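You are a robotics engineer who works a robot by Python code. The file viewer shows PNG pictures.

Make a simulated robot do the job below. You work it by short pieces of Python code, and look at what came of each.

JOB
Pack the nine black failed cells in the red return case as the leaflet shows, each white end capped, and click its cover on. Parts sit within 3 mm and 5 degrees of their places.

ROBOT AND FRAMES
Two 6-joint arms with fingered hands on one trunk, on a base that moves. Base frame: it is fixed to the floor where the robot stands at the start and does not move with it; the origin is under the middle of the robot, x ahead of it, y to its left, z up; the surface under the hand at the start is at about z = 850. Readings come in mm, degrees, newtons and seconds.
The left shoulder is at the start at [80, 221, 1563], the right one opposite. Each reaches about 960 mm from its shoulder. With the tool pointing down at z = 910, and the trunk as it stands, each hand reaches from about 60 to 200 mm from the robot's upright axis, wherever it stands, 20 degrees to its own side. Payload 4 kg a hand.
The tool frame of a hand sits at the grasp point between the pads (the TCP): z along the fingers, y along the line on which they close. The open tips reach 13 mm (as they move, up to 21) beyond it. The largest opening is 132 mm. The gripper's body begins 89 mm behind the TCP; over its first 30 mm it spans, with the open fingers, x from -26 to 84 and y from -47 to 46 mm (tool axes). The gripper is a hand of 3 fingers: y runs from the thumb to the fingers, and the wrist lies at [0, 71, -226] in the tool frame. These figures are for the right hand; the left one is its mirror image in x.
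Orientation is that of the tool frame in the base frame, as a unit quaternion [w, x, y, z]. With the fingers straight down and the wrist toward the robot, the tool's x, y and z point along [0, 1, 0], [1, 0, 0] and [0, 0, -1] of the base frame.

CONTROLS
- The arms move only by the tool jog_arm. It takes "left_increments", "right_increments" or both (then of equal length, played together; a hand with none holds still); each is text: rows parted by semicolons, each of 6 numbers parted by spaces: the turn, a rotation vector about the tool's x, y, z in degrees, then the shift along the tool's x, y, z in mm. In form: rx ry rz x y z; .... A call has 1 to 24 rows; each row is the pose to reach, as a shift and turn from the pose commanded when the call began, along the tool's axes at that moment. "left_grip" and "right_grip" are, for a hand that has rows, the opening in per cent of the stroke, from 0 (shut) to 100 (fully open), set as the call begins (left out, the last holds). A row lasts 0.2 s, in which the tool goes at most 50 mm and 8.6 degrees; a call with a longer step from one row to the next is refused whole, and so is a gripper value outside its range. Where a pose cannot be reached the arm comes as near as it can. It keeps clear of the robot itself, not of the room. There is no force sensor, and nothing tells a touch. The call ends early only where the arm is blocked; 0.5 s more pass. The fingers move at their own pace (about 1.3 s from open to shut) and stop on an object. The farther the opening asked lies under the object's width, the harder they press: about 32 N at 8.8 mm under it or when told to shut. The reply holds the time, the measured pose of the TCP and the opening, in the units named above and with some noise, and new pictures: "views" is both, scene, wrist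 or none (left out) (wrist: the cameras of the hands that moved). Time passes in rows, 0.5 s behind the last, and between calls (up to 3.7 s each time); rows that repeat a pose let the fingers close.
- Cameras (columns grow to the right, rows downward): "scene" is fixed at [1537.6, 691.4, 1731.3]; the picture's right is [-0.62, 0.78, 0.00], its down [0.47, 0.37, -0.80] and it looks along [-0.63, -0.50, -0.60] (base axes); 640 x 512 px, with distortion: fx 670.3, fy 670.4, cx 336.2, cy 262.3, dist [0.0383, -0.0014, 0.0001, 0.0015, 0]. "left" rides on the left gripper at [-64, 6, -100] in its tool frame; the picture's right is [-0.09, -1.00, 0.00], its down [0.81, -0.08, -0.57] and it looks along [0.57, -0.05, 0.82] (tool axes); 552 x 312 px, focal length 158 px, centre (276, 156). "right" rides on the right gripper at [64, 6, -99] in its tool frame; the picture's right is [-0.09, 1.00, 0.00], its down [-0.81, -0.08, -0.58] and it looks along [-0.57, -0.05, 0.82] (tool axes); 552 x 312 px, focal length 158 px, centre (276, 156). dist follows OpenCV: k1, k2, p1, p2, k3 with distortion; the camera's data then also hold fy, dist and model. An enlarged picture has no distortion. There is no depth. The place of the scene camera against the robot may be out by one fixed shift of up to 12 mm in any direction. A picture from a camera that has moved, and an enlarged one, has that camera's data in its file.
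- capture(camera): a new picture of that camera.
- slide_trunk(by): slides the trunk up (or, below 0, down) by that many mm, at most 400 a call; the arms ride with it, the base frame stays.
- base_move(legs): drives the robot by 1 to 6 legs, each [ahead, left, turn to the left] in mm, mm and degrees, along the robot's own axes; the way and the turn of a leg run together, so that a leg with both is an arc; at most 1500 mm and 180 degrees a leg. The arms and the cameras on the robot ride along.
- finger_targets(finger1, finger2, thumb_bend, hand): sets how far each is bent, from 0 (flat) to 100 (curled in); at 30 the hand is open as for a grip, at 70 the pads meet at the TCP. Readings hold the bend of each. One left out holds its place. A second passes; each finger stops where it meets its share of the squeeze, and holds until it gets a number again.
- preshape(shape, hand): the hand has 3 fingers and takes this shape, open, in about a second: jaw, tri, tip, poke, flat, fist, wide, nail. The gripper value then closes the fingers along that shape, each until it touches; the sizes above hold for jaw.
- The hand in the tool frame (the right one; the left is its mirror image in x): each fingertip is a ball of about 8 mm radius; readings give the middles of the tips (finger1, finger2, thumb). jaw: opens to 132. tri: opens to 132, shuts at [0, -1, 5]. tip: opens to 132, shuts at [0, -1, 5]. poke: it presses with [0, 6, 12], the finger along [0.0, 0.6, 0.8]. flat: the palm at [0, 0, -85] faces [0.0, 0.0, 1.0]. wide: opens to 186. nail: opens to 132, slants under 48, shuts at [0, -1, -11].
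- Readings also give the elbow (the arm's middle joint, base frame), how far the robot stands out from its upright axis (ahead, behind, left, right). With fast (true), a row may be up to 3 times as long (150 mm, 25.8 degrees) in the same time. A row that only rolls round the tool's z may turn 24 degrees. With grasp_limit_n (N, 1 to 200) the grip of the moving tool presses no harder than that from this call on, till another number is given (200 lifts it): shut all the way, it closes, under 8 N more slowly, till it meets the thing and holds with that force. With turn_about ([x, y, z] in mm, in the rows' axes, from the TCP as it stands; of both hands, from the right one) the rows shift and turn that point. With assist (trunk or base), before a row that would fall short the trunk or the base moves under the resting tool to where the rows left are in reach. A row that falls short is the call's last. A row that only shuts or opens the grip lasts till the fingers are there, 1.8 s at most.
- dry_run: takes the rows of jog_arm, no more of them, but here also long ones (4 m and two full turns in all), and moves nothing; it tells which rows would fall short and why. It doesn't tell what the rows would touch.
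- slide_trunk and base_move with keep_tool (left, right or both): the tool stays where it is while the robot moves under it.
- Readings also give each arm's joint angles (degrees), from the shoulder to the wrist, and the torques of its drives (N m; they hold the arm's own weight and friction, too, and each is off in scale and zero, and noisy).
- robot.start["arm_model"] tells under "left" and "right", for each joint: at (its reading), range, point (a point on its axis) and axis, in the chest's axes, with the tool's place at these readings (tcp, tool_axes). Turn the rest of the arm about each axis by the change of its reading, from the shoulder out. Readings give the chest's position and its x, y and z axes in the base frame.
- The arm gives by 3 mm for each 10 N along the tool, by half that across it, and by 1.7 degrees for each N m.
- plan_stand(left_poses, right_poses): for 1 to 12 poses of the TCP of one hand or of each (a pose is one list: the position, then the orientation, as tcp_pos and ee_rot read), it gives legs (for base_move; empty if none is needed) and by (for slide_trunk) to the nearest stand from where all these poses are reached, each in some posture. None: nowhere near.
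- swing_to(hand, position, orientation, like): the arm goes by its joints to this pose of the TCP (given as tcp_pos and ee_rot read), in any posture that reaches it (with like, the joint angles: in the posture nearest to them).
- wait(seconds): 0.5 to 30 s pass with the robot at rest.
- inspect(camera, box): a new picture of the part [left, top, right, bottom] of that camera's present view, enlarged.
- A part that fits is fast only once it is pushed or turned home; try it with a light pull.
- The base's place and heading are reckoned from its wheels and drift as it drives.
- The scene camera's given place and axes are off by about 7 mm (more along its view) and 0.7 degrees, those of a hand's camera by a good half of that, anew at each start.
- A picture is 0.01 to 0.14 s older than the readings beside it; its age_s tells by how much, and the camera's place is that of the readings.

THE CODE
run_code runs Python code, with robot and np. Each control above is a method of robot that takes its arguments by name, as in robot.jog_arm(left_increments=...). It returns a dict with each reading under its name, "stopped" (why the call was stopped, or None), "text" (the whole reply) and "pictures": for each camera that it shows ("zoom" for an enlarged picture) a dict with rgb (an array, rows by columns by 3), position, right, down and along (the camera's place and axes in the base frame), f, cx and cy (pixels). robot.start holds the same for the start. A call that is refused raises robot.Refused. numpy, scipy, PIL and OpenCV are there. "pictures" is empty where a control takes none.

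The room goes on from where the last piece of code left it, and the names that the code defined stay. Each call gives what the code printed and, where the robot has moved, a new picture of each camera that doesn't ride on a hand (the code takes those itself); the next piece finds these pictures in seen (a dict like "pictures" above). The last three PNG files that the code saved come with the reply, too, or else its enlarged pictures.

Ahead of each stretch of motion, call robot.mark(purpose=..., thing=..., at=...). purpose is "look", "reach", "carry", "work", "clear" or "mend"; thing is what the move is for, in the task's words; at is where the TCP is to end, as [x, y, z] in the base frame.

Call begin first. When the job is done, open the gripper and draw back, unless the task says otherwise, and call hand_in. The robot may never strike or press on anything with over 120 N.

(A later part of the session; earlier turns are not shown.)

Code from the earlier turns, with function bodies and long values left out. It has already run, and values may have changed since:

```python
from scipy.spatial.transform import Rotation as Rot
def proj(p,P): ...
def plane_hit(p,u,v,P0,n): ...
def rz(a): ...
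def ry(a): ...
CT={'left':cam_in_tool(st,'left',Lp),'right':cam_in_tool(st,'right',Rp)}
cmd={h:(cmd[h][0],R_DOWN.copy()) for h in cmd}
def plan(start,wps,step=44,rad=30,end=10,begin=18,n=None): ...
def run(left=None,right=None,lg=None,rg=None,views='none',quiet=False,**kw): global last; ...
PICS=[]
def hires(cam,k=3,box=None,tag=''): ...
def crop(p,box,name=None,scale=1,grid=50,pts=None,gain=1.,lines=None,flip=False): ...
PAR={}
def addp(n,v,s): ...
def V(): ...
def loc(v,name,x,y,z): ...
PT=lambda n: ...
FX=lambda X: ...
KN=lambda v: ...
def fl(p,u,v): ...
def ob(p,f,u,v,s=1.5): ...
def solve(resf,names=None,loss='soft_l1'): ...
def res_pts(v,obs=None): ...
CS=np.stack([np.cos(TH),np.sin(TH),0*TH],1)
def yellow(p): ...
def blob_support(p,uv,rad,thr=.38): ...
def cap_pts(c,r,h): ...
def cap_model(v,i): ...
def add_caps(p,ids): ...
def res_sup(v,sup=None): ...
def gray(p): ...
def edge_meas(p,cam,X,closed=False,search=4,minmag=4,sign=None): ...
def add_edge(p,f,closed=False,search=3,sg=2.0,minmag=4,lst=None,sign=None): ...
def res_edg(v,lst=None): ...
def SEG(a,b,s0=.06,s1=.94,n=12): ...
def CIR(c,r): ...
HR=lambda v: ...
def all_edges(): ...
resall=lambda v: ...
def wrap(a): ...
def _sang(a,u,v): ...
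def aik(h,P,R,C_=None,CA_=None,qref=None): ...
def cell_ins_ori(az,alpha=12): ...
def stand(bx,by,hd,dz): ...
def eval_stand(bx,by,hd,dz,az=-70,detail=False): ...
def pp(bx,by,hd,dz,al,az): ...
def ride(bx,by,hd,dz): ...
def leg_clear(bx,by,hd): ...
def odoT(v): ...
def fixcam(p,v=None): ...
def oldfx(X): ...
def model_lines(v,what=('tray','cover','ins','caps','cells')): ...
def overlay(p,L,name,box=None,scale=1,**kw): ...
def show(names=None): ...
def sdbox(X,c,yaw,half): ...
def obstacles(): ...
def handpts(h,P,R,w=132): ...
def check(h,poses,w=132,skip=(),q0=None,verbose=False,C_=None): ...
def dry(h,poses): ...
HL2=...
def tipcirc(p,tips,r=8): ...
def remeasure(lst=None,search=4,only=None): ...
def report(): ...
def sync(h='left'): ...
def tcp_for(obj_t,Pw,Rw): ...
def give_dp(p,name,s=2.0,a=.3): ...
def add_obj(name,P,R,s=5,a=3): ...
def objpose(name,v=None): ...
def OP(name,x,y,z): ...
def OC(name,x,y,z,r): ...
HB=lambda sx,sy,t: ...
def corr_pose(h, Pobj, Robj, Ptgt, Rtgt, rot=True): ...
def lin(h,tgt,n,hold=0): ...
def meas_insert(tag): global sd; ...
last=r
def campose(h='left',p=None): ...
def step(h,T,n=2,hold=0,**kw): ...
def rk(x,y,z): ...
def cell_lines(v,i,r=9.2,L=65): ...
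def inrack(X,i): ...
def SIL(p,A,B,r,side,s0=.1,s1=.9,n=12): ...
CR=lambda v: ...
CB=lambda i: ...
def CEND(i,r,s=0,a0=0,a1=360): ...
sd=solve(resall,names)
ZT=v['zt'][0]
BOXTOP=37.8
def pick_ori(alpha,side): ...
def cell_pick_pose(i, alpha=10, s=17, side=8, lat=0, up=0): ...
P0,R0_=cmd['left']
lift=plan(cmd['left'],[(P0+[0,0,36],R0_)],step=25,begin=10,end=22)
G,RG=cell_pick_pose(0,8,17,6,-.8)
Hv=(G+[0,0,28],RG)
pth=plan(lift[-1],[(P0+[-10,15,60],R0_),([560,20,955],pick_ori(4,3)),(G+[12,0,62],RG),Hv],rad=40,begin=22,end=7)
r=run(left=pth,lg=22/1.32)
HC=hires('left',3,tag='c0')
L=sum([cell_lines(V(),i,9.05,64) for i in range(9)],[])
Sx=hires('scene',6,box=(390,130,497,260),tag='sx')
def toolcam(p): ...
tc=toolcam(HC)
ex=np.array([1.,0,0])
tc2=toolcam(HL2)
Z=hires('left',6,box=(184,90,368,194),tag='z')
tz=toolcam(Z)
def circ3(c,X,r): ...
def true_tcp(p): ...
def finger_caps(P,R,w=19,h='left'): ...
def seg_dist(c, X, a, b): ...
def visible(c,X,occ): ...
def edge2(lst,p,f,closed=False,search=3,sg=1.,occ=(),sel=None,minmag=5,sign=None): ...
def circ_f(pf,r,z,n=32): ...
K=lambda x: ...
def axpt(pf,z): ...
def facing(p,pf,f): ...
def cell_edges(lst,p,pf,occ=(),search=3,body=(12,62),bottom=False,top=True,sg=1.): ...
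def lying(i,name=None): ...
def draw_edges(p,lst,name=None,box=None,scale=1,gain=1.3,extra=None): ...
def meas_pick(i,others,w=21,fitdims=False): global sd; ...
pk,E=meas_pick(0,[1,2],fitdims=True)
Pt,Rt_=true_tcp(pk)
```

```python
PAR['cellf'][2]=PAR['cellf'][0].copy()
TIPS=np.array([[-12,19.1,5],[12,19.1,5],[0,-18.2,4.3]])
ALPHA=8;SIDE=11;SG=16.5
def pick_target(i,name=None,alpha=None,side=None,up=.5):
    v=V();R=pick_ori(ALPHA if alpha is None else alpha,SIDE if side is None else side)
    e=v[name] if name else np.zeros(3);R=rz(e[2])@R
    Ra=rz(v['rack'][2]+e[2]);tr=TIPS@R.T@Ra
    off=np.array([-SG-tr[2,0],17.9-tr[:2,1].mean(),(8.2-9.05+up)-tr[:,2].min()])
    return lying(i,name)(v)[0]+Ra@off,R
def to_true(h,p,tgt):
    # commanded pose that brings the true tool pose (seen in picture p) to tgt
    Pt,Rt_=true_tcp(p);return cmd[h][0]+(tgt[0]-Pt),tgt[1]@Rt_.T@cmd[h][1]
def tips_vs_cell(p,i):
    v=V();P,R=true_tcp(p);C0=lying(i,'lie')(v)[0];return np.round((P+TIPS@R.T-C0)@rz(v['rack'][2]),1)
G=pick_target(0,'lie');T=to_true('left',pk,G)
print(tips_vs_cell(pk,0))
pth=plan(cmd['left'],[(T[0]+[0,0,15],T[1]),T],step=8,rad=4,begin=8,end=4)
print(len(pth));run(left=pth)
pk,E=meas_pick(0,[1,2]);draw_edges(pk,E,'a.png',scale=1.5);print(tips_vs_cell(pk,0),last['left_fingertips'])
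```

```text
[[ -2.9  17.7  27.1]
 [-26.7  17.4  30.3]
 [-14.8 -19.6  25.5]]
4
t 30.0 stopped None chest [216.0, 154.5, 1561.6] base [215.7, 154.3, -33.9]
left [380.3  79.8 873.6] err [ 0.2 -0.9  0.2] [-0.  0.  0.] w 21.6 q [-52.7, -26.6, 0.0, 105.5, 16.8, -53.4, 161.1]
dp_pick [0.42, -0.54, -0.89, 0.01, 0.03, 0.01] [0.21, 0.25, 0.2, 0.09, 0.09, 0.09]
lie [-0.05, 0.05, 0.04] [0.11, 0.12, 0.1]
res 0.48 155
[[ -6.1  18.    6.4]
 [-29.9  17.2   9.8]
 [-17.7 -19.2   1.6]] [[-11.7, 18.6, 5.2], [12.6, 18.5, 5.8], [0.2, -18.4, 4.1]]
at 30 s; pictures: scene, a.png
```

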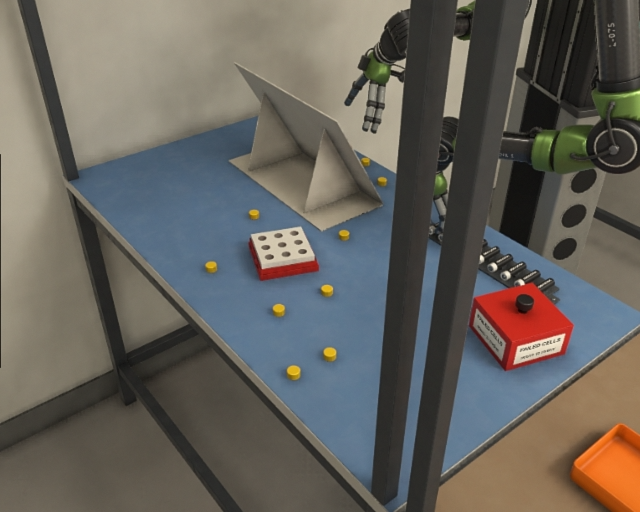

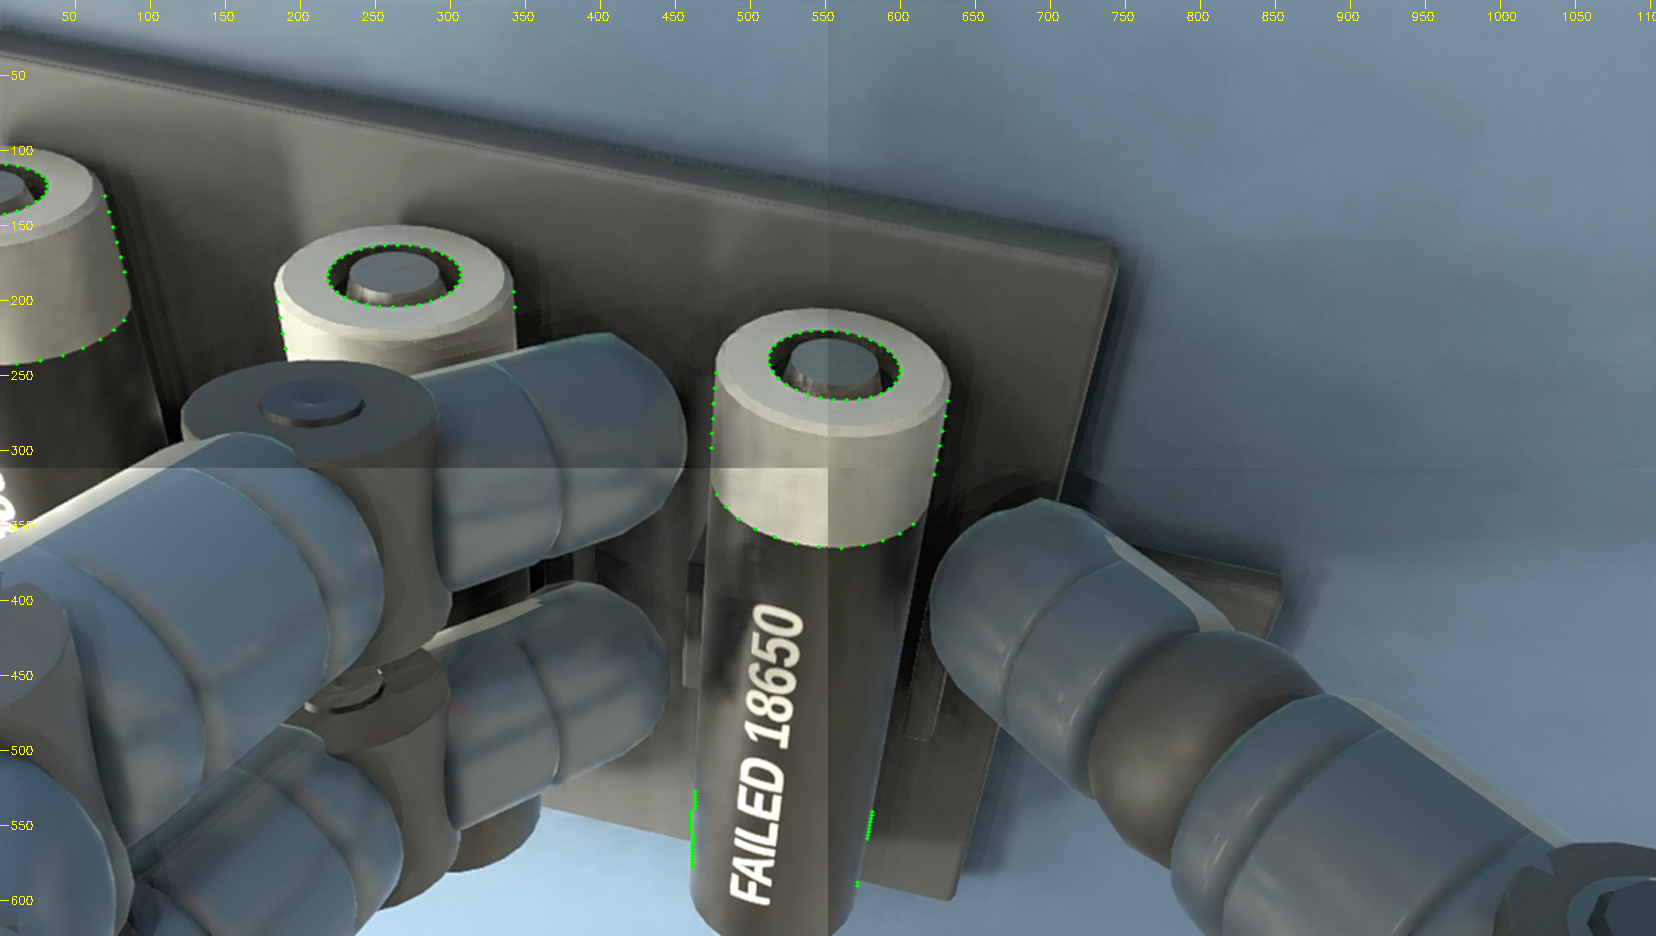

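```python
T=to_true('left',pk,pick_target(0,'lie',up=.2));T=(T[0],cmd['left'][1])
run(left=lin('left',T,1),quiet=True)
robot.mark(purpose='work',thing='failed cell 1',at=list(map(float,T[0])))
r=run(left=[T],lg=0,grasp_limit_n=14);print(r['left_fingertips'])
pk,E=meas_pick(0,[1,2]);draw_edges(pk,E,'a.png',scale=1.5);print(tips_vs_cell(pk,0))
```

```text
t 31.8 stopped None chest [215.6, 154.6, 1562.7] base [215.7, 154.3, -33.9]
left [381.5  80.7 871.7] err [ 0.1 -0.   0.5] [0.1 0.  0. ] w 13.6 q [-52.3, -26.5, 0.0, 105.3, 17.2, -53.2, 160.5]
[[-12.1, 14.1, 4.8], [11.7, 13.2, 4.5], [-0.5, -15.1, 3.2]]
dp_pick [0.5, -0.76, 0.7, 0.01, 0.02, 0.02] [0.21, 0.26, 0.21, 0.09, 0.09, 0.09]
lie [0.16, -0.12, -0.34] [0.12, 0.13, 0.1]
res 0.48 145
[[ -5.2  18.3   5.2]
 [-28.9  17.5   8.5]
 [-16.7 -18.8   0.4]]
at 32 s; pictures: scene, a.png
```

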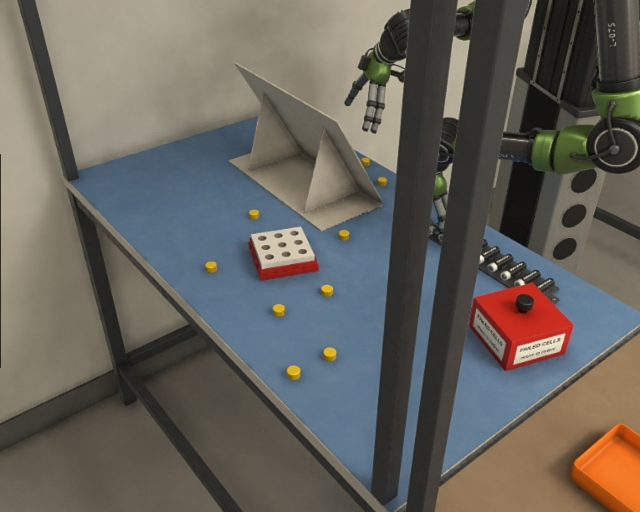

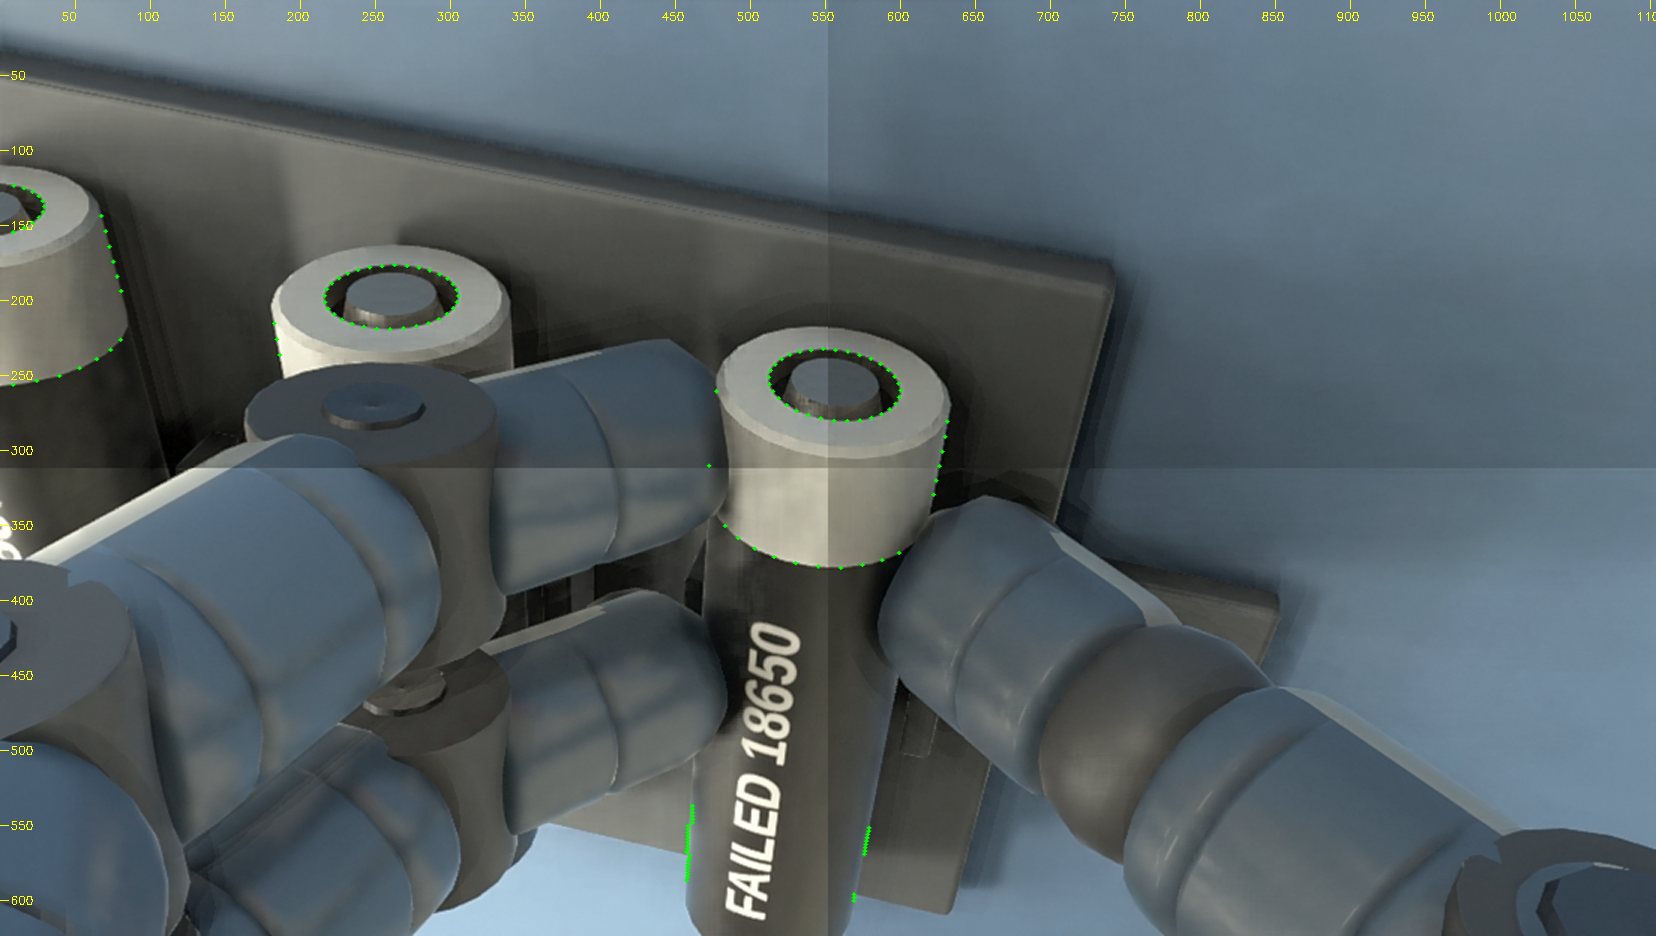

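```python
Pt,Rt_=true_tcp(pk);Pc,Rc=lying(0,'lie')(V())
cell_t=(Rt_.T@(Pc-Pt),Rt_.T@Rc);print('cell in tool',np.round(cell_t[0],2).tolist(),np.round(cell_t[1][:,2],4).tolist())
PFC=lambda v:objpose('cell',v)
def meas_held(cell_t,w=14,box=(230,100,322,204),srchs=(8,4,2),fitL=False):
    global sd
    p=hires('left',6,box=box,tag='held')
    P,R=true_tcp(p);add_obj('cell',P+R@cell_t[0],R@cell_t[1],2,4)
    for srch in srchs:
        E=[];cell_edges(E,p,PFC,finger_caps(P,R,w),srch,bottom=True)
        sd=solve(lambda v:res_edg(v,E),['cell']+(['cellL'] if fitL else []))
    Pc,Rc=objpose('cell');ct=(R.T@(Pc-P),R.T@Rc)
    u=ct[1][:,2]
    print('cell in tool',np.round(ct[0],2).tolist(),'tilt z %.2f y %.2f'%(np.degrees(np.arcsin(u[2])),np.degrees(np.arcsin(u[1]))),'res',np.std(res_edg(V(),E)).round(2),len(res_edg(V(),E)),'sd',np.round(sd['cell'],2).tolist())
    return ct,p,E
robot.mark(purpose='carry',thing='failed cell 1',at=[700.,-170.,912.])
P0,R0_=cmd['left']
run(left=plan(cmd['left'],[(P0+[0,0,40],R0_)],step=18,begin=5,end=14));print(last['left_fingertips'])
ct,ph,E=meas_held(cell_t,fitL=True);show(['cellL']);draw_edges(ph,E,'a.png',scale=1.5);
```

```text
cell in tool [-17.21, 0.07, 5.83] [-0.9894, -0.0123, -0.1448]
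t 33.6 stopped None chest [215.8, 154.8, 1562.8] base [215.7, 154.3, -33.9]
left [381.9  81.8 910.9] err [ 0.5  1.1 -0.3] [ 0.1  0.  -0.1] w 0.2 q [-52.4, -28.2, 0.0, 112.9, 15.9, -59.1, 162.7]
[[-12.4, 2.2, 4.1], [12.2, 1.8, 3.7], [-0.1, -3.0, 2.1]]
cell in tool [-16.99, 0.5, 5.01] tilt z -5.44 y -0.48 res 0.66 10 sd [0.81, 0.34, 1.52, 3.98, 2.47, 1.71]
cellL [63.7] [1.0]
at 34 s; pictures: scene, a.png
```

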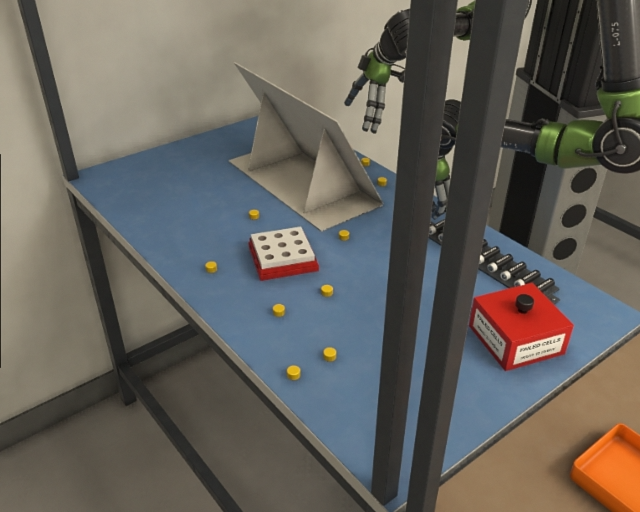

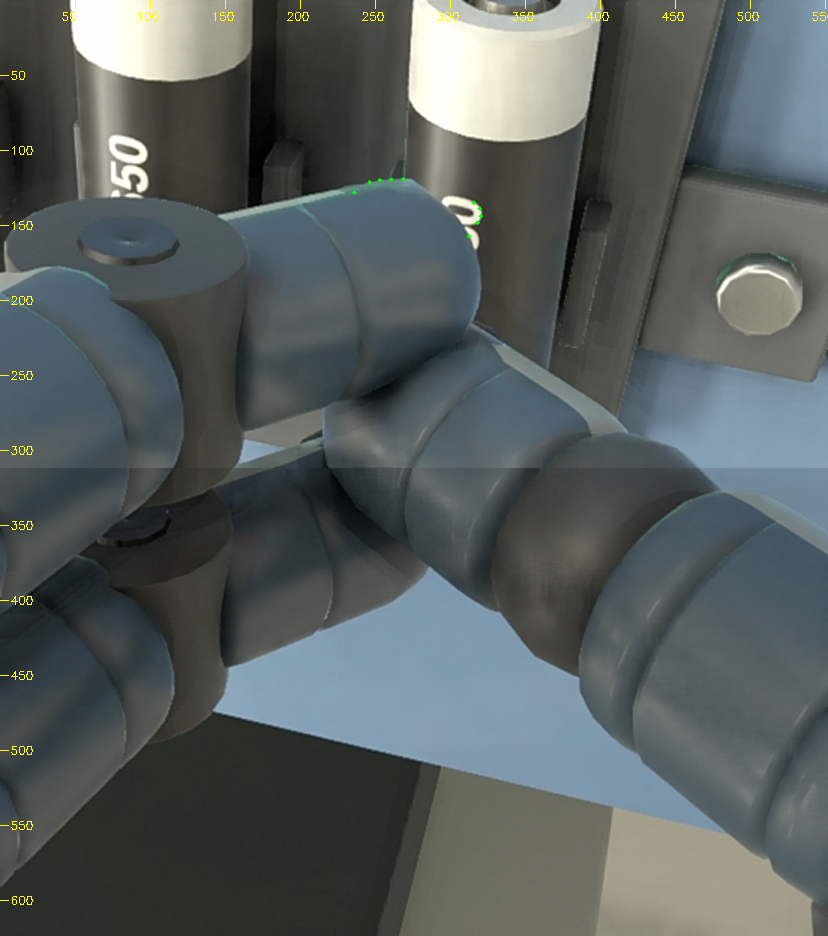

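```python
ALPHA=4;SIDE=6
def pick_target(i,name=None,alpha=None,side=None,up=0,lat=17.4):
    v=V();R=pick_ori(ALPHA if alpha is None else alpha,SIDE if side is None else side)
    e=v[name] if name else np.zeros(3);R=rz(e[2])@R
    Ra=rz(v['rack'][2]+e[2]);tr=TIPS@R.T@Ra
    off=np.array([-SG-tr[2,0],lat-tr[:2,1].mean(),(8.2-9.05+up)-tr[:,2].min()])
    return lying(i,name)(v)[0]+Ra@off,R
WOPEN=19.8
TIPS=np.array([[-12,18.4,5],[12,18.4,5],[0,-17.5,4.3]])
BIAS=true_tcp(pk)[0]-T[0];print('bias',BIAS)
G=pick_target(0);G=(G[0]-BIAS,G[1])
robot.mark(purpose='mend',thing='failed cell 1',at=list(map(float,G[0])))
r=run(left=plan(cmd['left'],[(G[0]+[0,0,20],G[1])],step=8,begin=8,end=4),lg=WOPEN/1.32,grasp_limit_n=9);print(r['left_fingertips'])
pk,E=meas_pick(0,[1,2],w=20);draw_edges(pk,E,'a.png',scale=1.5);print(tips_vs_cell(pk,0))
```

```text
bias [ 0.5 -1.2  1.1]
t 34.8 stopped None chest [213.5, 154.8, 1561.8] base [215.7, 154.3, -33.9]
left [381.3  82.6 888.6] err [-0.   1.4  0.2] [ 0.1 -0.   0.1] w 20.2 q [-55.6, -30.8, 0.0, 110.3, 13.7, -47.7, 162.4]
[[-12.1, 17.6, 5.1], [12.1, 17.5, 6.4], [0.1, -19.0, 3.7]]
dp_pick [0.88, -0.19, 0.21, 0.02, -0.0, -0.02] [0.23, 0.27, 0.23, 0.09, 0.09, 0.09]
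lie [0.74, 0.92, 2.64] [0.11, 0.12, 0.1]
res 0.25 175
[[ -5.6  17.9  21.3]
 [-29.5  17.7  23. ]
 [-17.4 -18.   19. ]]
at 35 s; pictures: scene, a.png
```

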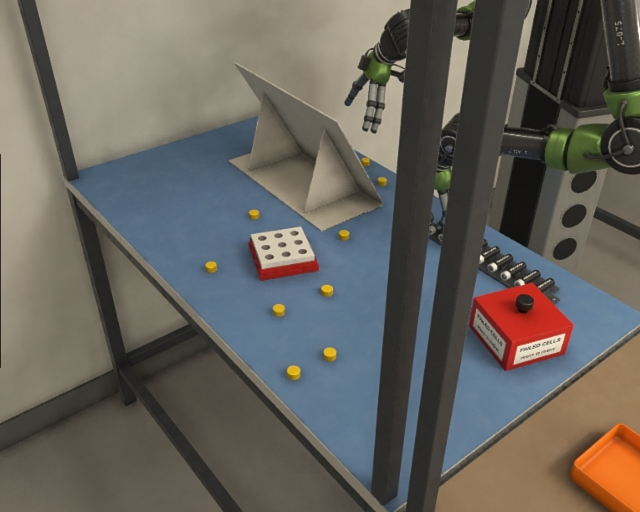

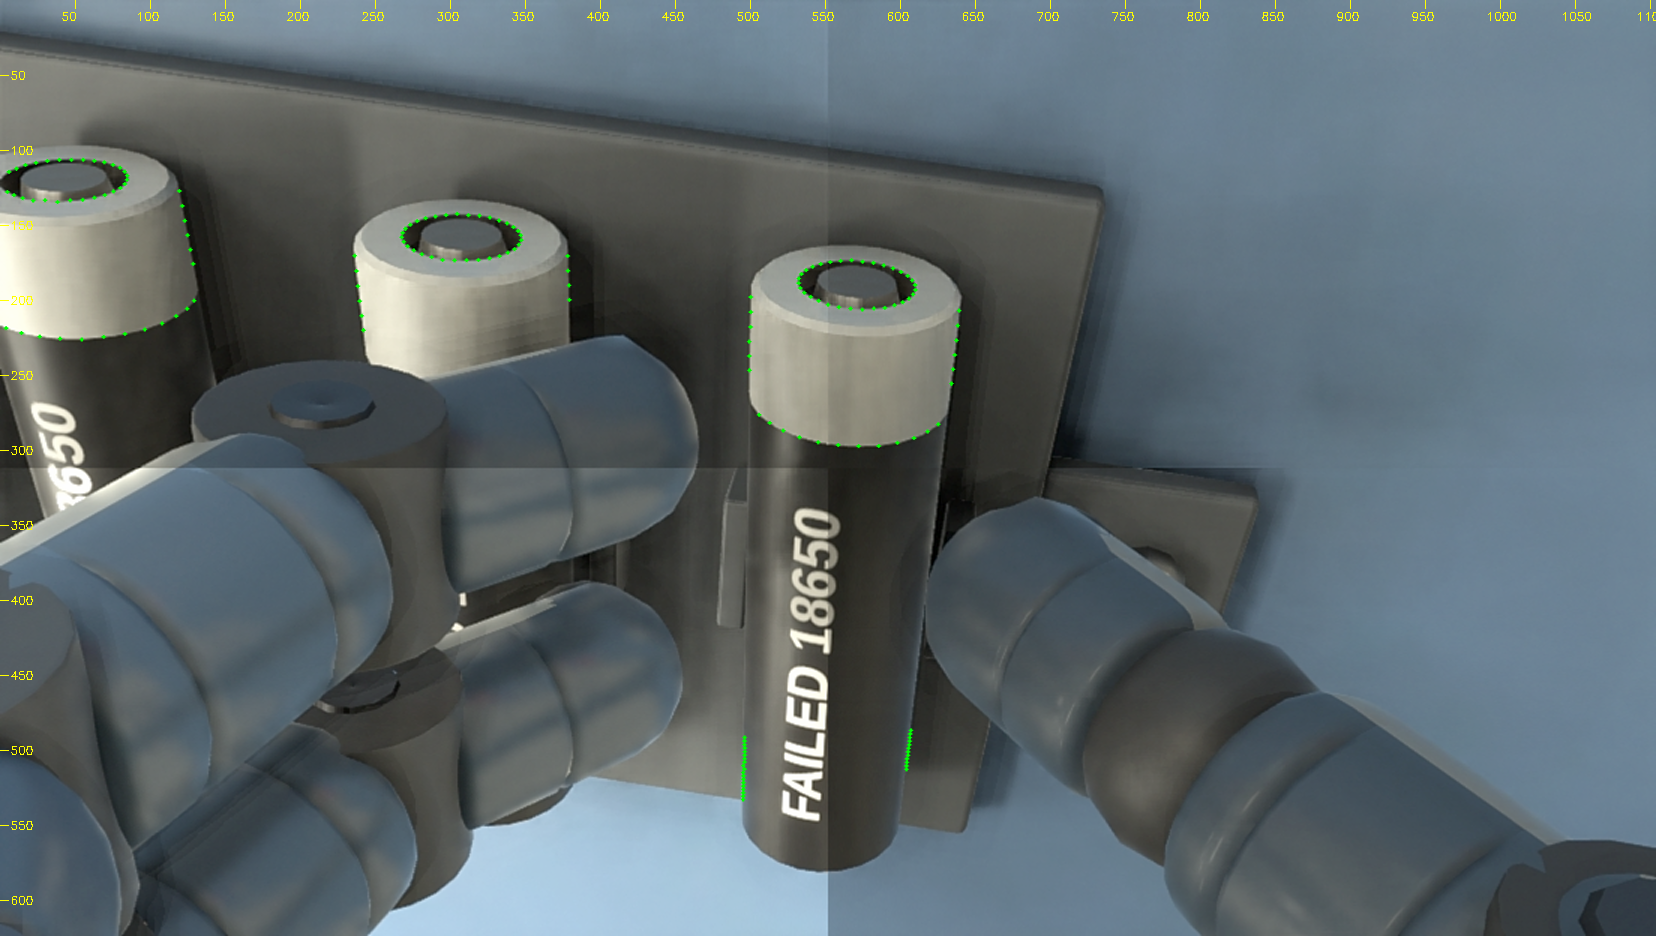

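```python
G=pick_target(0,None,up=-.8,lat=17.7);G=(G[0]+rz(-12.4)@[.7,0,0],G[1]);T=to_true('left',pk,G)
run(left=plan(cmd['left'],[(T[0]+[0,0,12],T[1]),T],step=7,rad=4,begin=7,end=3));print(last['left_fingertips'],last['left_joint torques'])
pk,E=meas_pick(0,[1,2],w=20);draw_edges(pk,E,'a.png',scale=1.5);print(tips_vs_cell(pk,0))
```

```text
t 36.1 stopped None chest [214.2, 154.8, 1562.4] base [215.7, 154.3, -33.9]
left [381.3  78.7 870.8] err [-0.7 -1.3  3.1] [-0.2  0.1  0.2] w 20.4 q [-55.1, -29.8, 0.0, 106.4, 15.0, -44.4, 160.5]
[[-12.1, 17.6, 5.1], [12.1, 17.5, 6.4], [0.6, -18.5, 3.1]] [-0.75, -4.42, -0.05, 3.63, -0.13, -0.14, 0.08]
dp_pick [0.86, -0.4, -0.09, -0.03, -0.06, -0.04] [0.23, 0.35, 0.22, 0.1, 0.1, 0.1]
lie [0.85, -0.77, 1.28] [0.15, 0.27, 0.11]
res 0.5 102
[[ -4.2  16.8   2. ]
 [-28.2  16.6   3.7]
 [-16.1 -19.1   0.1]]
at 36 s; pictures: scene, a.png
```

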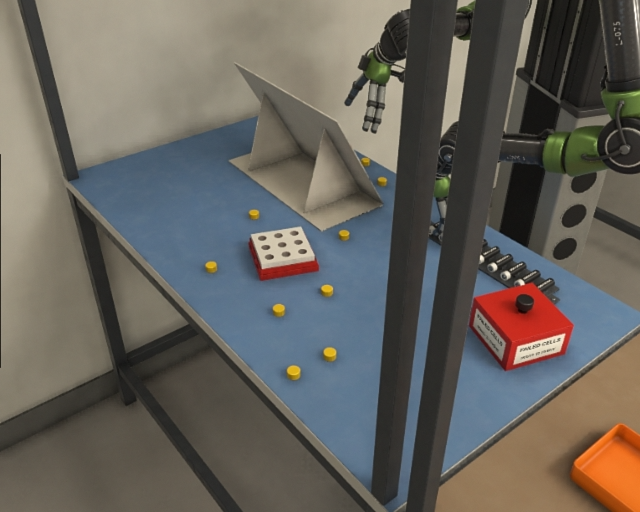

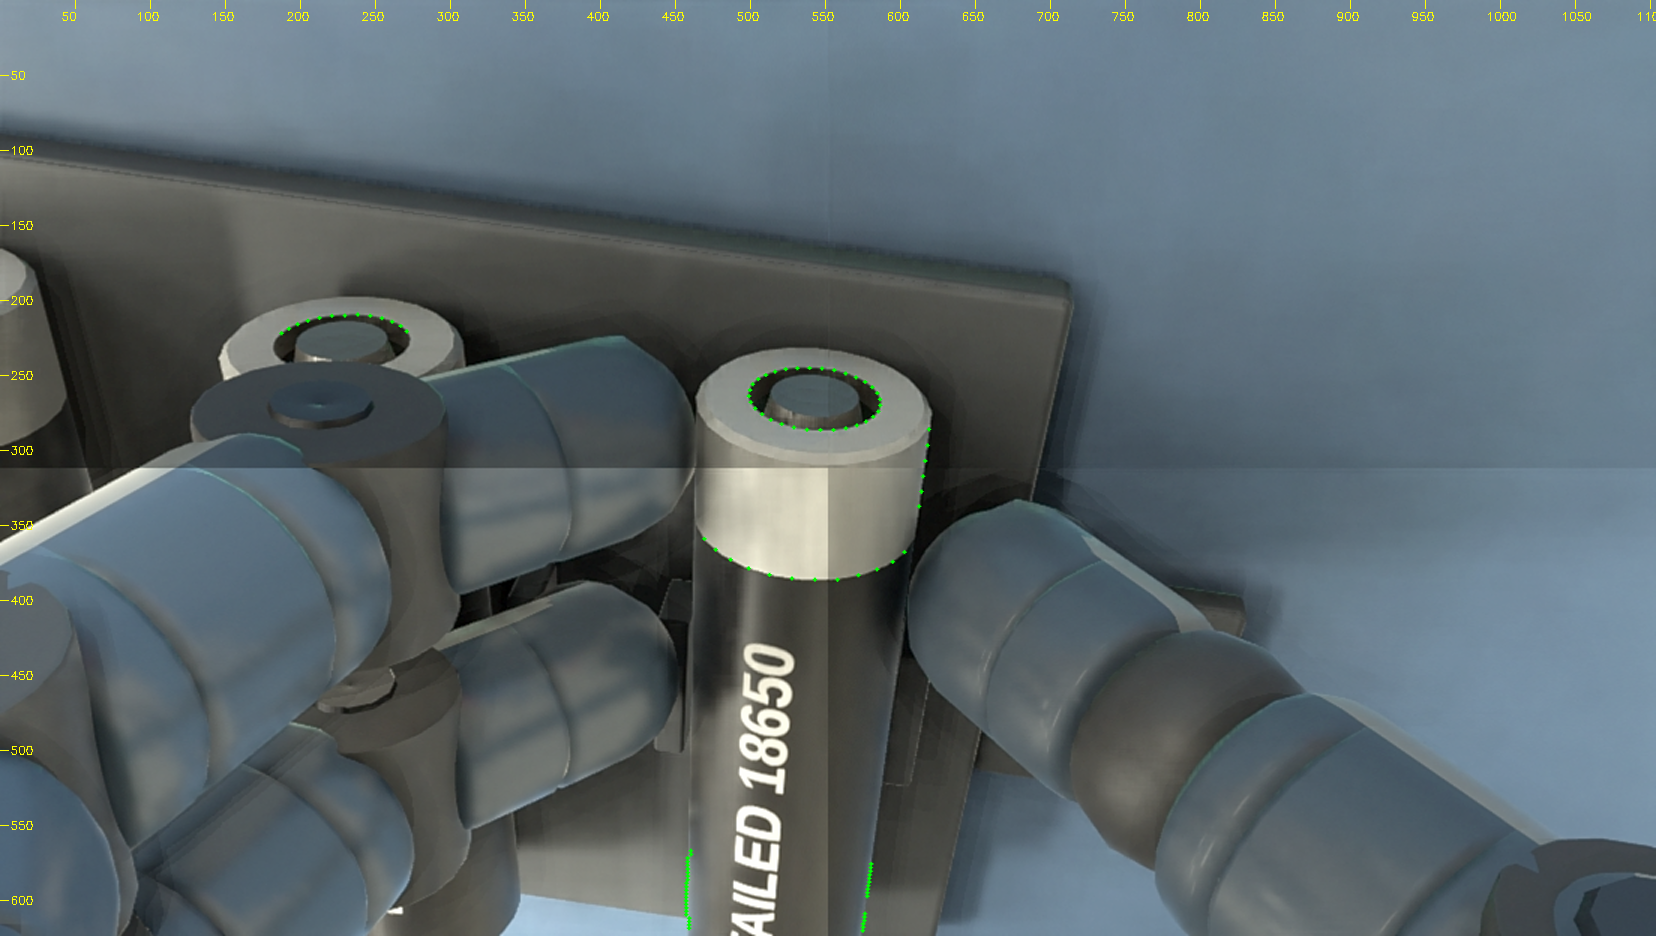

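```python
r=run(left=[cmd['left']],lg=0,grasp_limit_n=9);print(r['left_fingertips'],r['left_bend'])
pk,E=meas_pick(0,[1],w=15);draw_edges(pk,E,'b.png',scale=1.2);print(tips_vs_cell(pk,0))
Pt,Rt_=true_tcp(pk);Pc,Rc=lying(0,'lie')(V())
cell_t=(Rt_.T@(Pc-Pt),Rt_.T@Rc);print('cell in tool',np.round(cell_t[0],2).tolist(),np.round(cell_t[1][:,2],4).tolist())
robot.mark(purpose='carry',thing='failed cell 1',at=[700.,-170.,912.])
P0,R0_=cmd['left']
run(left=plan(cmd['left'],[(P0+[0,0,24],R0_)],step=8,begin=4,end=8));print(last['left_fingertips'])
ct,ph,E=meas_held(cell_t,fitL=True);show(['cellL']);draw_edges(ph,E,'a.png',scale=1.5);
```

```text
t 36.9 stopped None chest [214.4, 154.8, 1562.2] base [215.7, 154.3, -33.9]
left [381.3  78.8 870.6] err [-0.7 -1.2  2.9] [-0.2  0.1  0.2] w 17.0 q [-55.1, -29.9, 0.0, 106.4, 15.1, -44.3, 160.4]
[[-12.1, 16.1, 4.3], [11.5, 15.9, 5.2], [-0.5, -16.0, 3.3]] [65.0, 65.0, 65.0]
dp_pick [-0.13, -0.53, 0.23, -0.01, 0.05, 0.04] [0.23, 0.32, 0.22, 0.1, 0.1, 0.1]
lie [-0.59, -1.96, -1.7] [0.15, 0.23, 0.11]
res 0.31 99
[[ -4.   17.7   2.3]
 [-28.   17.5   4. ]
 [-15.9 -18.2   0.4]]
cell in tool [-16.01, 0.54, 5.31] [-0.9967, -0.0318, -0.0742]
t 38.1 stopped None chest [215.9, 155.3, 1563.1] base [215.7, 154.3, -33.9]
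left [382.3  81.1 891.5] err [ 0.3  1.1 -0.2] [ 0.1 -0.   0.2] w 15.6 q [-55.1, -30.9, 0.0, 110.7, 14.2, -47.8, 161.7]
[[-11.8, 15.2, 5.2], [12.2, 15.1, 5.3], [-0.1, -15.0, 3.1]]
cell in tool [-16.08, 0.45, 5.0] tilt z -6.74 y -1.18 res 0.41 86 sd [0.12, 0.04, 0.21, 3.93, 1.01, 0.1]
cellL [64.34] [0.39]
at 38 s; pictures: scene, b.png, a.png
```

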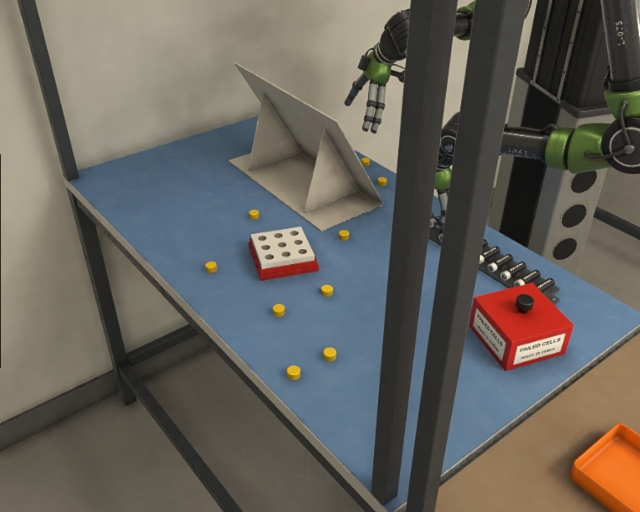

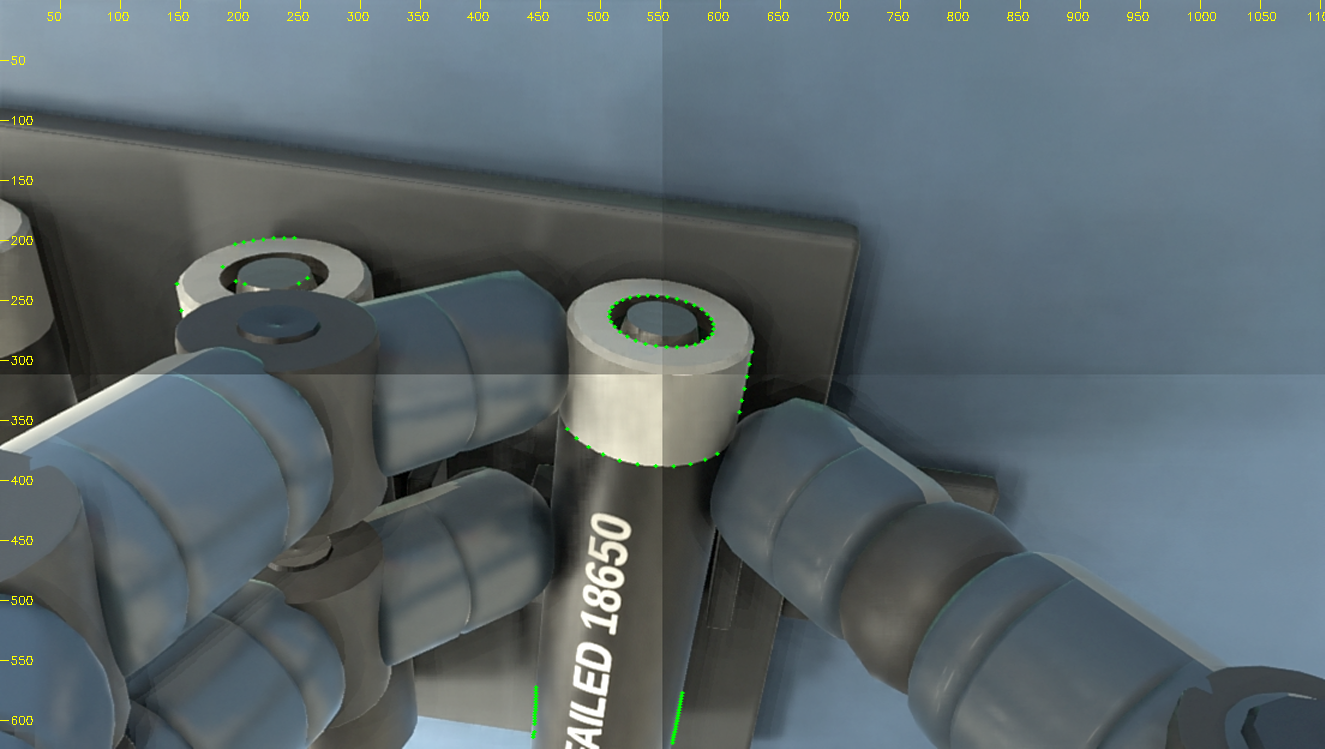

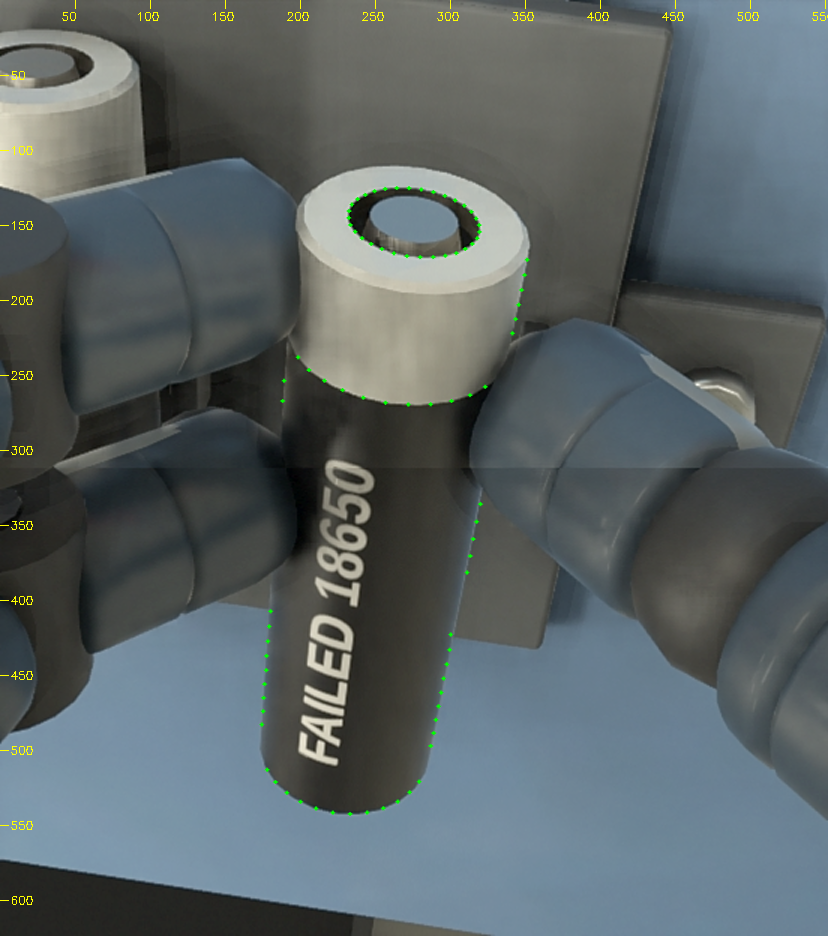

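```python
ps=[p for p in PICS if p['tag']=='pick0']
for p in (ps[0],ps[3]):
    give_dp(p,'pick',1.,.1);addp('lie',np.zeros(3),[.7,.7,2]);PAR['cellL'][1][:]=3
    for it,srch in enumerate((14,7,3,2)):
        occ=finger_caps(*true_tcp(p),21);E=[]
        cell_edges(E,p,lying(0,'lie'),occ,srch,body=(50,62),top=it>0,bottom=it>0)
        for j in (1,2): cell_edges(E,p,lying(j),occ,srch,body=None,top=it>0,sg=1)
        sd=solve(lambda v:res_edg(v,E),['dp_pick','lie','cellL']+(['cellf'] if it>1 else []))
    show(['dp_pick','lie','cellL','cellf']);print(np.std(res_edg(V(),E)))
```

```text
dp_pick [0.74, -1.76, 0.35, 0.01, 0.05, 0.06] [0.25, 0.2, 0.25, 0.09, 0.1, 0.06]
lie [-0.02, -0.01, 0.25] [0.07, 0.08, 0.08]
cellL [64.05] [0.19]
cellf [5.1, 10.84, 9.13] [0.02, 0.05, 0.03]
0.4078417490140233
dp_pick [1.06, -0.18, 0.31, 0.02, 0.01, 0.07] [0.23, 0.2, 0.25, 0.09, 0.09, 0.06]
lie [0.83, 0.89, 2.72] [0.06, 0.09, 0.08]
cellL [64.17] [0.19]
cellf [5.1, 10.84, 9.13] [0.02, 0.04, 0.02]
0.33645889935637435
at 38 s; pictures: none, as the robot has not moved
```

```python
PAR['cellL'][0][:]=64.1;PAR['cellf'][0][:]=[5.1,10.84,9.12];CL=64.7
ct,ph,E=meas_held(ct)
HOLES=[(1,-1),(1,0),(0,-1),(1,1),(0,0),(-1,-1),(0,1),(-1,0),(-1,1)]
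def hole(ij,z=0,v=None): 
    v=v or V();return loc(v,'box',36*ij[0],36*ij[1],BOXTOP+z)
AZ=-70
def put_pose(ct,ij,z,az=None):
    # tool pose with the cell upright and its bottom z over the insert's top
    az=AZ if az is None else az
    u=ct[1][:,2];f=np.array([0,0,1.])-u*u[2];f/=np.linalg.norm(f)
    A=np.stack([f,np.cross(u,f),u],1);R=rz(az)@A.T
    return hole(ij,z+CL)-R@ct[0],R
def carry_path(ct,ij,z):
    P0,R0_=cmd['left'];H=put_pose(ct,ij,z);H=(H[0]-BIASP,H[1])
    w=Rot.from_matrix(R0_.T@H[1]).as_rotvec();Rm=lambda s:R0_@Rot.from_rotvec(w*s).as_matrix()
    A=P0+[12,0,40];B=H[0]+[-6,14,52]
    M=(A+B)/2+[15,25,30]
    pth=plan(cmd['left'],[(A,Rm(.06)),(M,Rm(.55)),(B,Rm(.99)),(H[0]+[0,0,6],H[1])],rad=36,begin=12,end=7)
    return pth+[(H[0]+[0,0,2.5],H[1]),H]
BIASP=np.zeros(3)
pth=carry_path(ct,HOLES[0],8)
check('left',pth,w=16,verbose=True);dry('left',pth)
print(np.array([P+R@(ct[0]-ct[1][:,2]*CL) for P,R in pth])[:,2]-ZT)
print(aik('left',*put_pose(ct,HOLES[0],-24)));check('left',[put_pose(ct,ij,-24) for ij in HOLES],w=20,q0=aik('left',*pth[-1])[0],verbose=True)
```

```text
cell in tool [-15.99, 0.45, 5.17] tilt z -6.53 y -1.18 res 0.43 86 sd [0.12, 0.04, 0.2, 3.88, 0.96, 0.18]
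0 [388.   80.  911.5] [-53.8 -32.3   0.  114.3  14.2 -48.7 158.5] 14
1 [406.4  72.6 935.2] [-52.1 -34.4   0.  118.7  13.9 -47.6 151.9] 20
2 [430.5  59.  946.2] [-48.2 -35.2   0.  119.8  16.7 -44.5 140.5] 27
3 [455.   45.  955.9] [-43.3 -35.7   0.  120.1  22.3 -41.7 126.4] 27
4 [479.4  30.9 965.7] [-37.5 -35.8   0.  119.7  30.8 -40.  109.4] 27
5 [503.9  16.9 975.4] [-30.9 -35.3   0.  118.7  41.4 -40.3  90.7] 28
6 [528.3   2.8 985.1] [-24.  -34.1   0.  117.   52.1 -42.9  72.2] 30
7 [552.3 -13.5 992.7] [-17.9 -31.9   0.  114.1  61.2 -46.8  55.8] 33
8 [574.8 -35.7 995.1] [-13.9 -28.2   0.  109.1  68.9 -50.2  41.7] 38
9 [596.9 -59.9 995.6] [-11.  -23.6   0.  102.8  75.6 -53.7  28.7] 42
10 [618.9 -84.2 996.1] [ -8.7 -18.5   0.   95.5  81.4 -57.7  16.6] 48
11 [ 641.  -108.4  996.6] [ -6.9 -12.6   0.   87.   86.3 -62.1   5. ] 53
12 [ 662.9 -132.5  997.1] [ -5.5  -5.9   0.   77.   90.3 -66.8  -6.5] 48
13 [ 680.  -153.5  983.4] [ -5.1   1.5   0.   63.4  93.9 -70.3 -18.3] 45
14 [ 685.1 -162.4  963.1] [ -5.4   6.2   0.   52.8  96.3 -71.3 -25.7] 43
15 [ 686.6 -165.9  951.5] [ -5.7   8.9   0.   46.7  97.6 -71.7 -29.6] 37
16 [ 686.6 -165.9  948. ] [ -5.7   9.5   0.   45.   98.  -71.8 -30.7] 35
17 [ 686.6 -165.9  945.5] [ -5.7  10.    0.   43.8  98.2 -71.9 -31.4] 34
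rows 18 margins [14, 20, 27, 27, 27, 28, 30, 33, 38, 42, 48, 53, 48, 45, 43, 37, 35, 34] maxdq 19
clear {'table': (47, 0), 'rack': (24, 0), 'tray': (31, 17), 'cap5': (54, 17)}
every row is in reach
[ 50.1  69.2  75.2  80.   85.   90.4  96.2 100.4  99.9  98.2  97.1  96.7  96.9  83.6  63.4  51.8  48.3  45.8]
(None, np.float64(-100.22698670520117))
0 [ 686.6 -165.9  913.5] [ -5.7  10.    0.   43.8  98.2 -71.9 -31.4] -100
1 [ 707.  -136.3  913.5] [  0.1  21.8   0.   16.1  98.2 -78.3 -47.1] 6
2 [ 656.9 -145.5  913.5] [ -6.2   9.4   0.   37.  100.9 -72.7 -39.2] 27
3 [ 727.4 -106.6  913.5] [ -6.2   9.4   0.   37.  100.9 -72.7 -39.2] -101
4 [ 677.3 -115.9  913.5] [  0.2   9.    0.   37.5  96.3 -77.3 -38.3] 27
5 [ 627.3 -125.1  913.5] [ -6.9   2.1   0.   46.7 100.6 -71.7 -36.8] 37
6 [697.7 -86.2 913.5] [  6.6   9.6   0.   36.6  91.9 -81.9 -38.3] 27
7 [647.7 -95.5 913.5] [  0.3   1.8   0.   47.1  95.7 -77.1 -35.9] 37
8 [668.1 -65.8 913.5] [  7.5   2.3   0.   46.4  90.9 -82.5 -35.7] 32
rows 9 margins [-100, 6, 27, -101, 27, 37, 27, 37, 32] maxdq 28
clear {'table': (29, 0), 'tray': (-1, 0), 'cap1': (48, 5), 'cap5': (23, 3)}
at 38 s; pictures: scene, 315_zoom.png, 316_zoom.png
```

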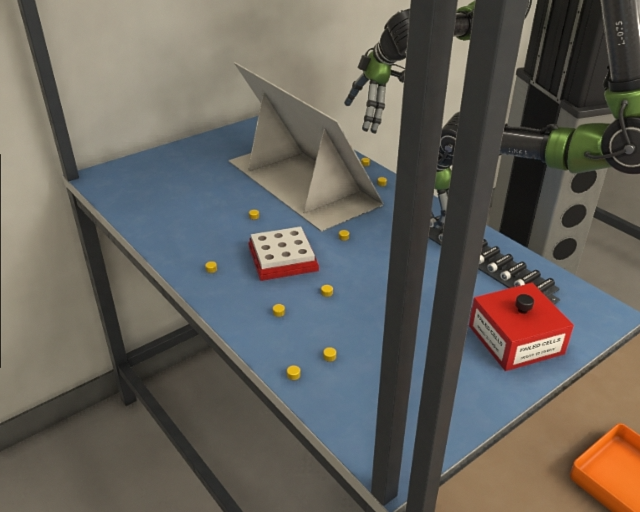

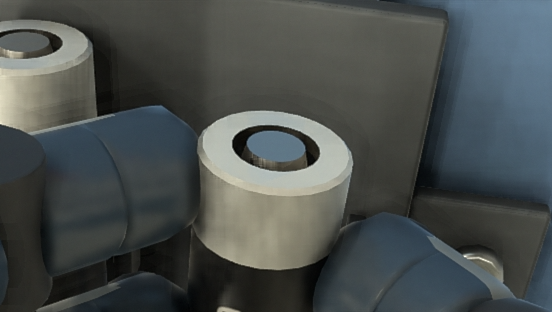

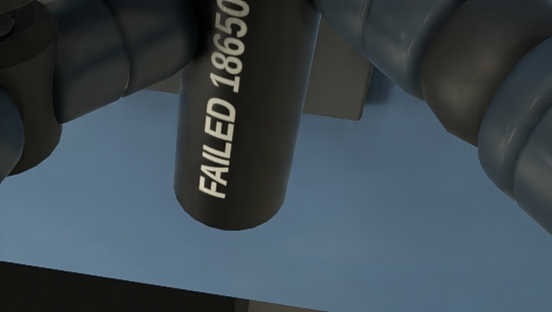

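```python
for az in (-64,-58,-52):
    print(az,[round(aik('left',*put_pose(ct,ij,-24,az))[1]) for ij in HOLES])
AZ=-58
HOLES=[(1,-1),(1,0),(1,1),(0,-1),(0,0),(0,1),(-1,-1),(-1,0),(-1,1)]
pth=carry_path(ct,HOLES[0],8)
check('left',pth,w=16);dry('left',pth)
check('left',[put_pose(ct,ij,-23) for ij in HOLES],w=24,q0=aik('left',*pth[-1])[0],verbose=True)
```

```text
-64 [19, 21, 32, 21, 33, 40, 33, 41, 39]
-58 [25, 27, 35, 28, 37, 43, 37, 44, 44]
-52 [29, 31, 38, 32, 39, 39, 40, 45, 46]
rows 17 margins [13, 18, 27, 27, 27, 28, 30, 34, 39, 44, 49, 55, 60, 50, 44, 43, 42] maxdq 21
clear {'table': (48, 0), 'rack': (24, 0), 'tray': (34, 16)}
every row is in reach
0 [ 685.4 -166.7  914.5] [-12.3  10.2   0.   36.  115.3 -60.3 -43.7] 26
1 [ 705.8 -137.   914.5] [ -6.    9.    0.   37.8 109.7 -64.3 -41.2] 28
2 [ 726.2 -107.4  914.5] [  0.4   8.7   0.   38.3 104.7 -68.7 -39.5] 28
3 [ 655.7 -146.3  914.5] [-13.7   2.9   0.   46.  115.1 -58.2 -41.5] 36
4 [ 676.1 -116.7  914.5] [ -6.7   1.8   0.   47.3 109.2 -63.  -38.9] 37
5 [696.5 -87.  914.5] [  0.5   1.5   0.   47.7 103.7 -68.3 -37.2] 38
6 [ 626.  -125.9  914.5] [-15.6  -3.1   0.   53.  116.1 -56.5 -41.1] 43
7 [646.4 -96.3 914.5] [ -7.6  -4.2   0.   54.1 109.5 -62.2 -38.3] 44
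8 [666.8 -66.6 914.5] [  0.7  -4.5   0.   54.4 103.3 -68.2 -36.3] 44
rows 9 margins [26, 28, 28, 36, 37, 38, 43, 44, 44] maxdq 16
clear {'table': (30, 0), 'tray': (4, 7), 'cap1': (38, 6), 'cap5': (33, 2)}
at 38 s; pictures: scene
```

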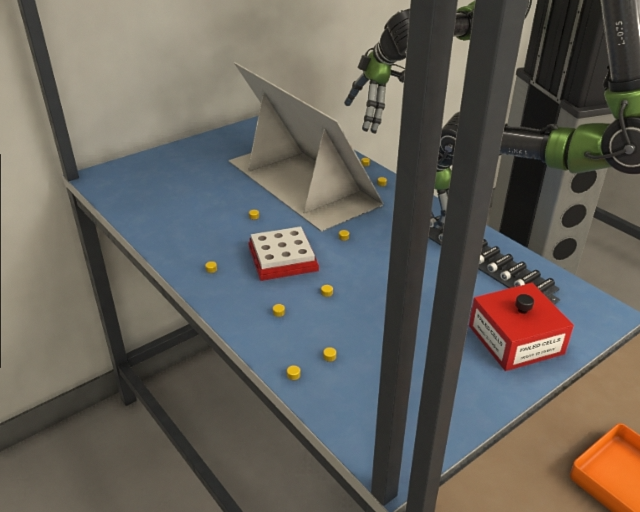

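```python
AZ=-62
pth=carry_path(ct,HOLES[0],8)
m,cl,_=check('left',pth,w=16)
if dry('left',pth):
    robot.mark(purpose='carry',thing='failed cell 1',at=list(map(float,put_pose(ct,HOLES[0],-23)[0])))
    run(left=pth);print(last['left_fingertips'])
    HP=hires('left',6,box=(184,100,368,256),tag='put');SP=hires('scene',6,box=(228,190,334,285),tag='sput')
    def box_lines(v):
        L=[[loc(v,'box',57*a,57*b,BOXTOP) for a,b in [(1,1),(1,-1),(-1,-1),(-1,1),(1,1)]]]
        for ij in HOLES: X=hole(ij,0,v)+CS*9.52;L.append(np.vstack([X,X[:1]]))
        return L
    overlay(HP,box_lines(V()),'a.png',gain=1.2,scale=1.2);overlay(SP,box_lines(V()),'b.png',scale=2)
```

```text
rows 17 margins [13, 19, 27, 27, 27, 29, 31, 35, 39, 44, 50, 56, 56, 48, 42, 41, 40] maxdq 20
clear {'table': (49, 0), 'rack': (25, 0), 'tray': (33, 16)}
every row is in reach
t 42.5 stopped None chest [216.1, 153.3, 1562.8] base [215.7, 154.3, -33.9]
left [ 687.6 -165.1  944.2] err [ 1.8  1.3 -1.3] [ 0.2  0.  -0.1] w 15.7 q [-9.6, 4.4, 0.0, 51.8, 104.8, -61.8, -31.2]
[[-11.8, 15.2, 5.2], [12.2, 15.1, 5.3], [-0.1, -15.0, 3.1]]
at 42 s; pictures: scene, a.png, b.png
```

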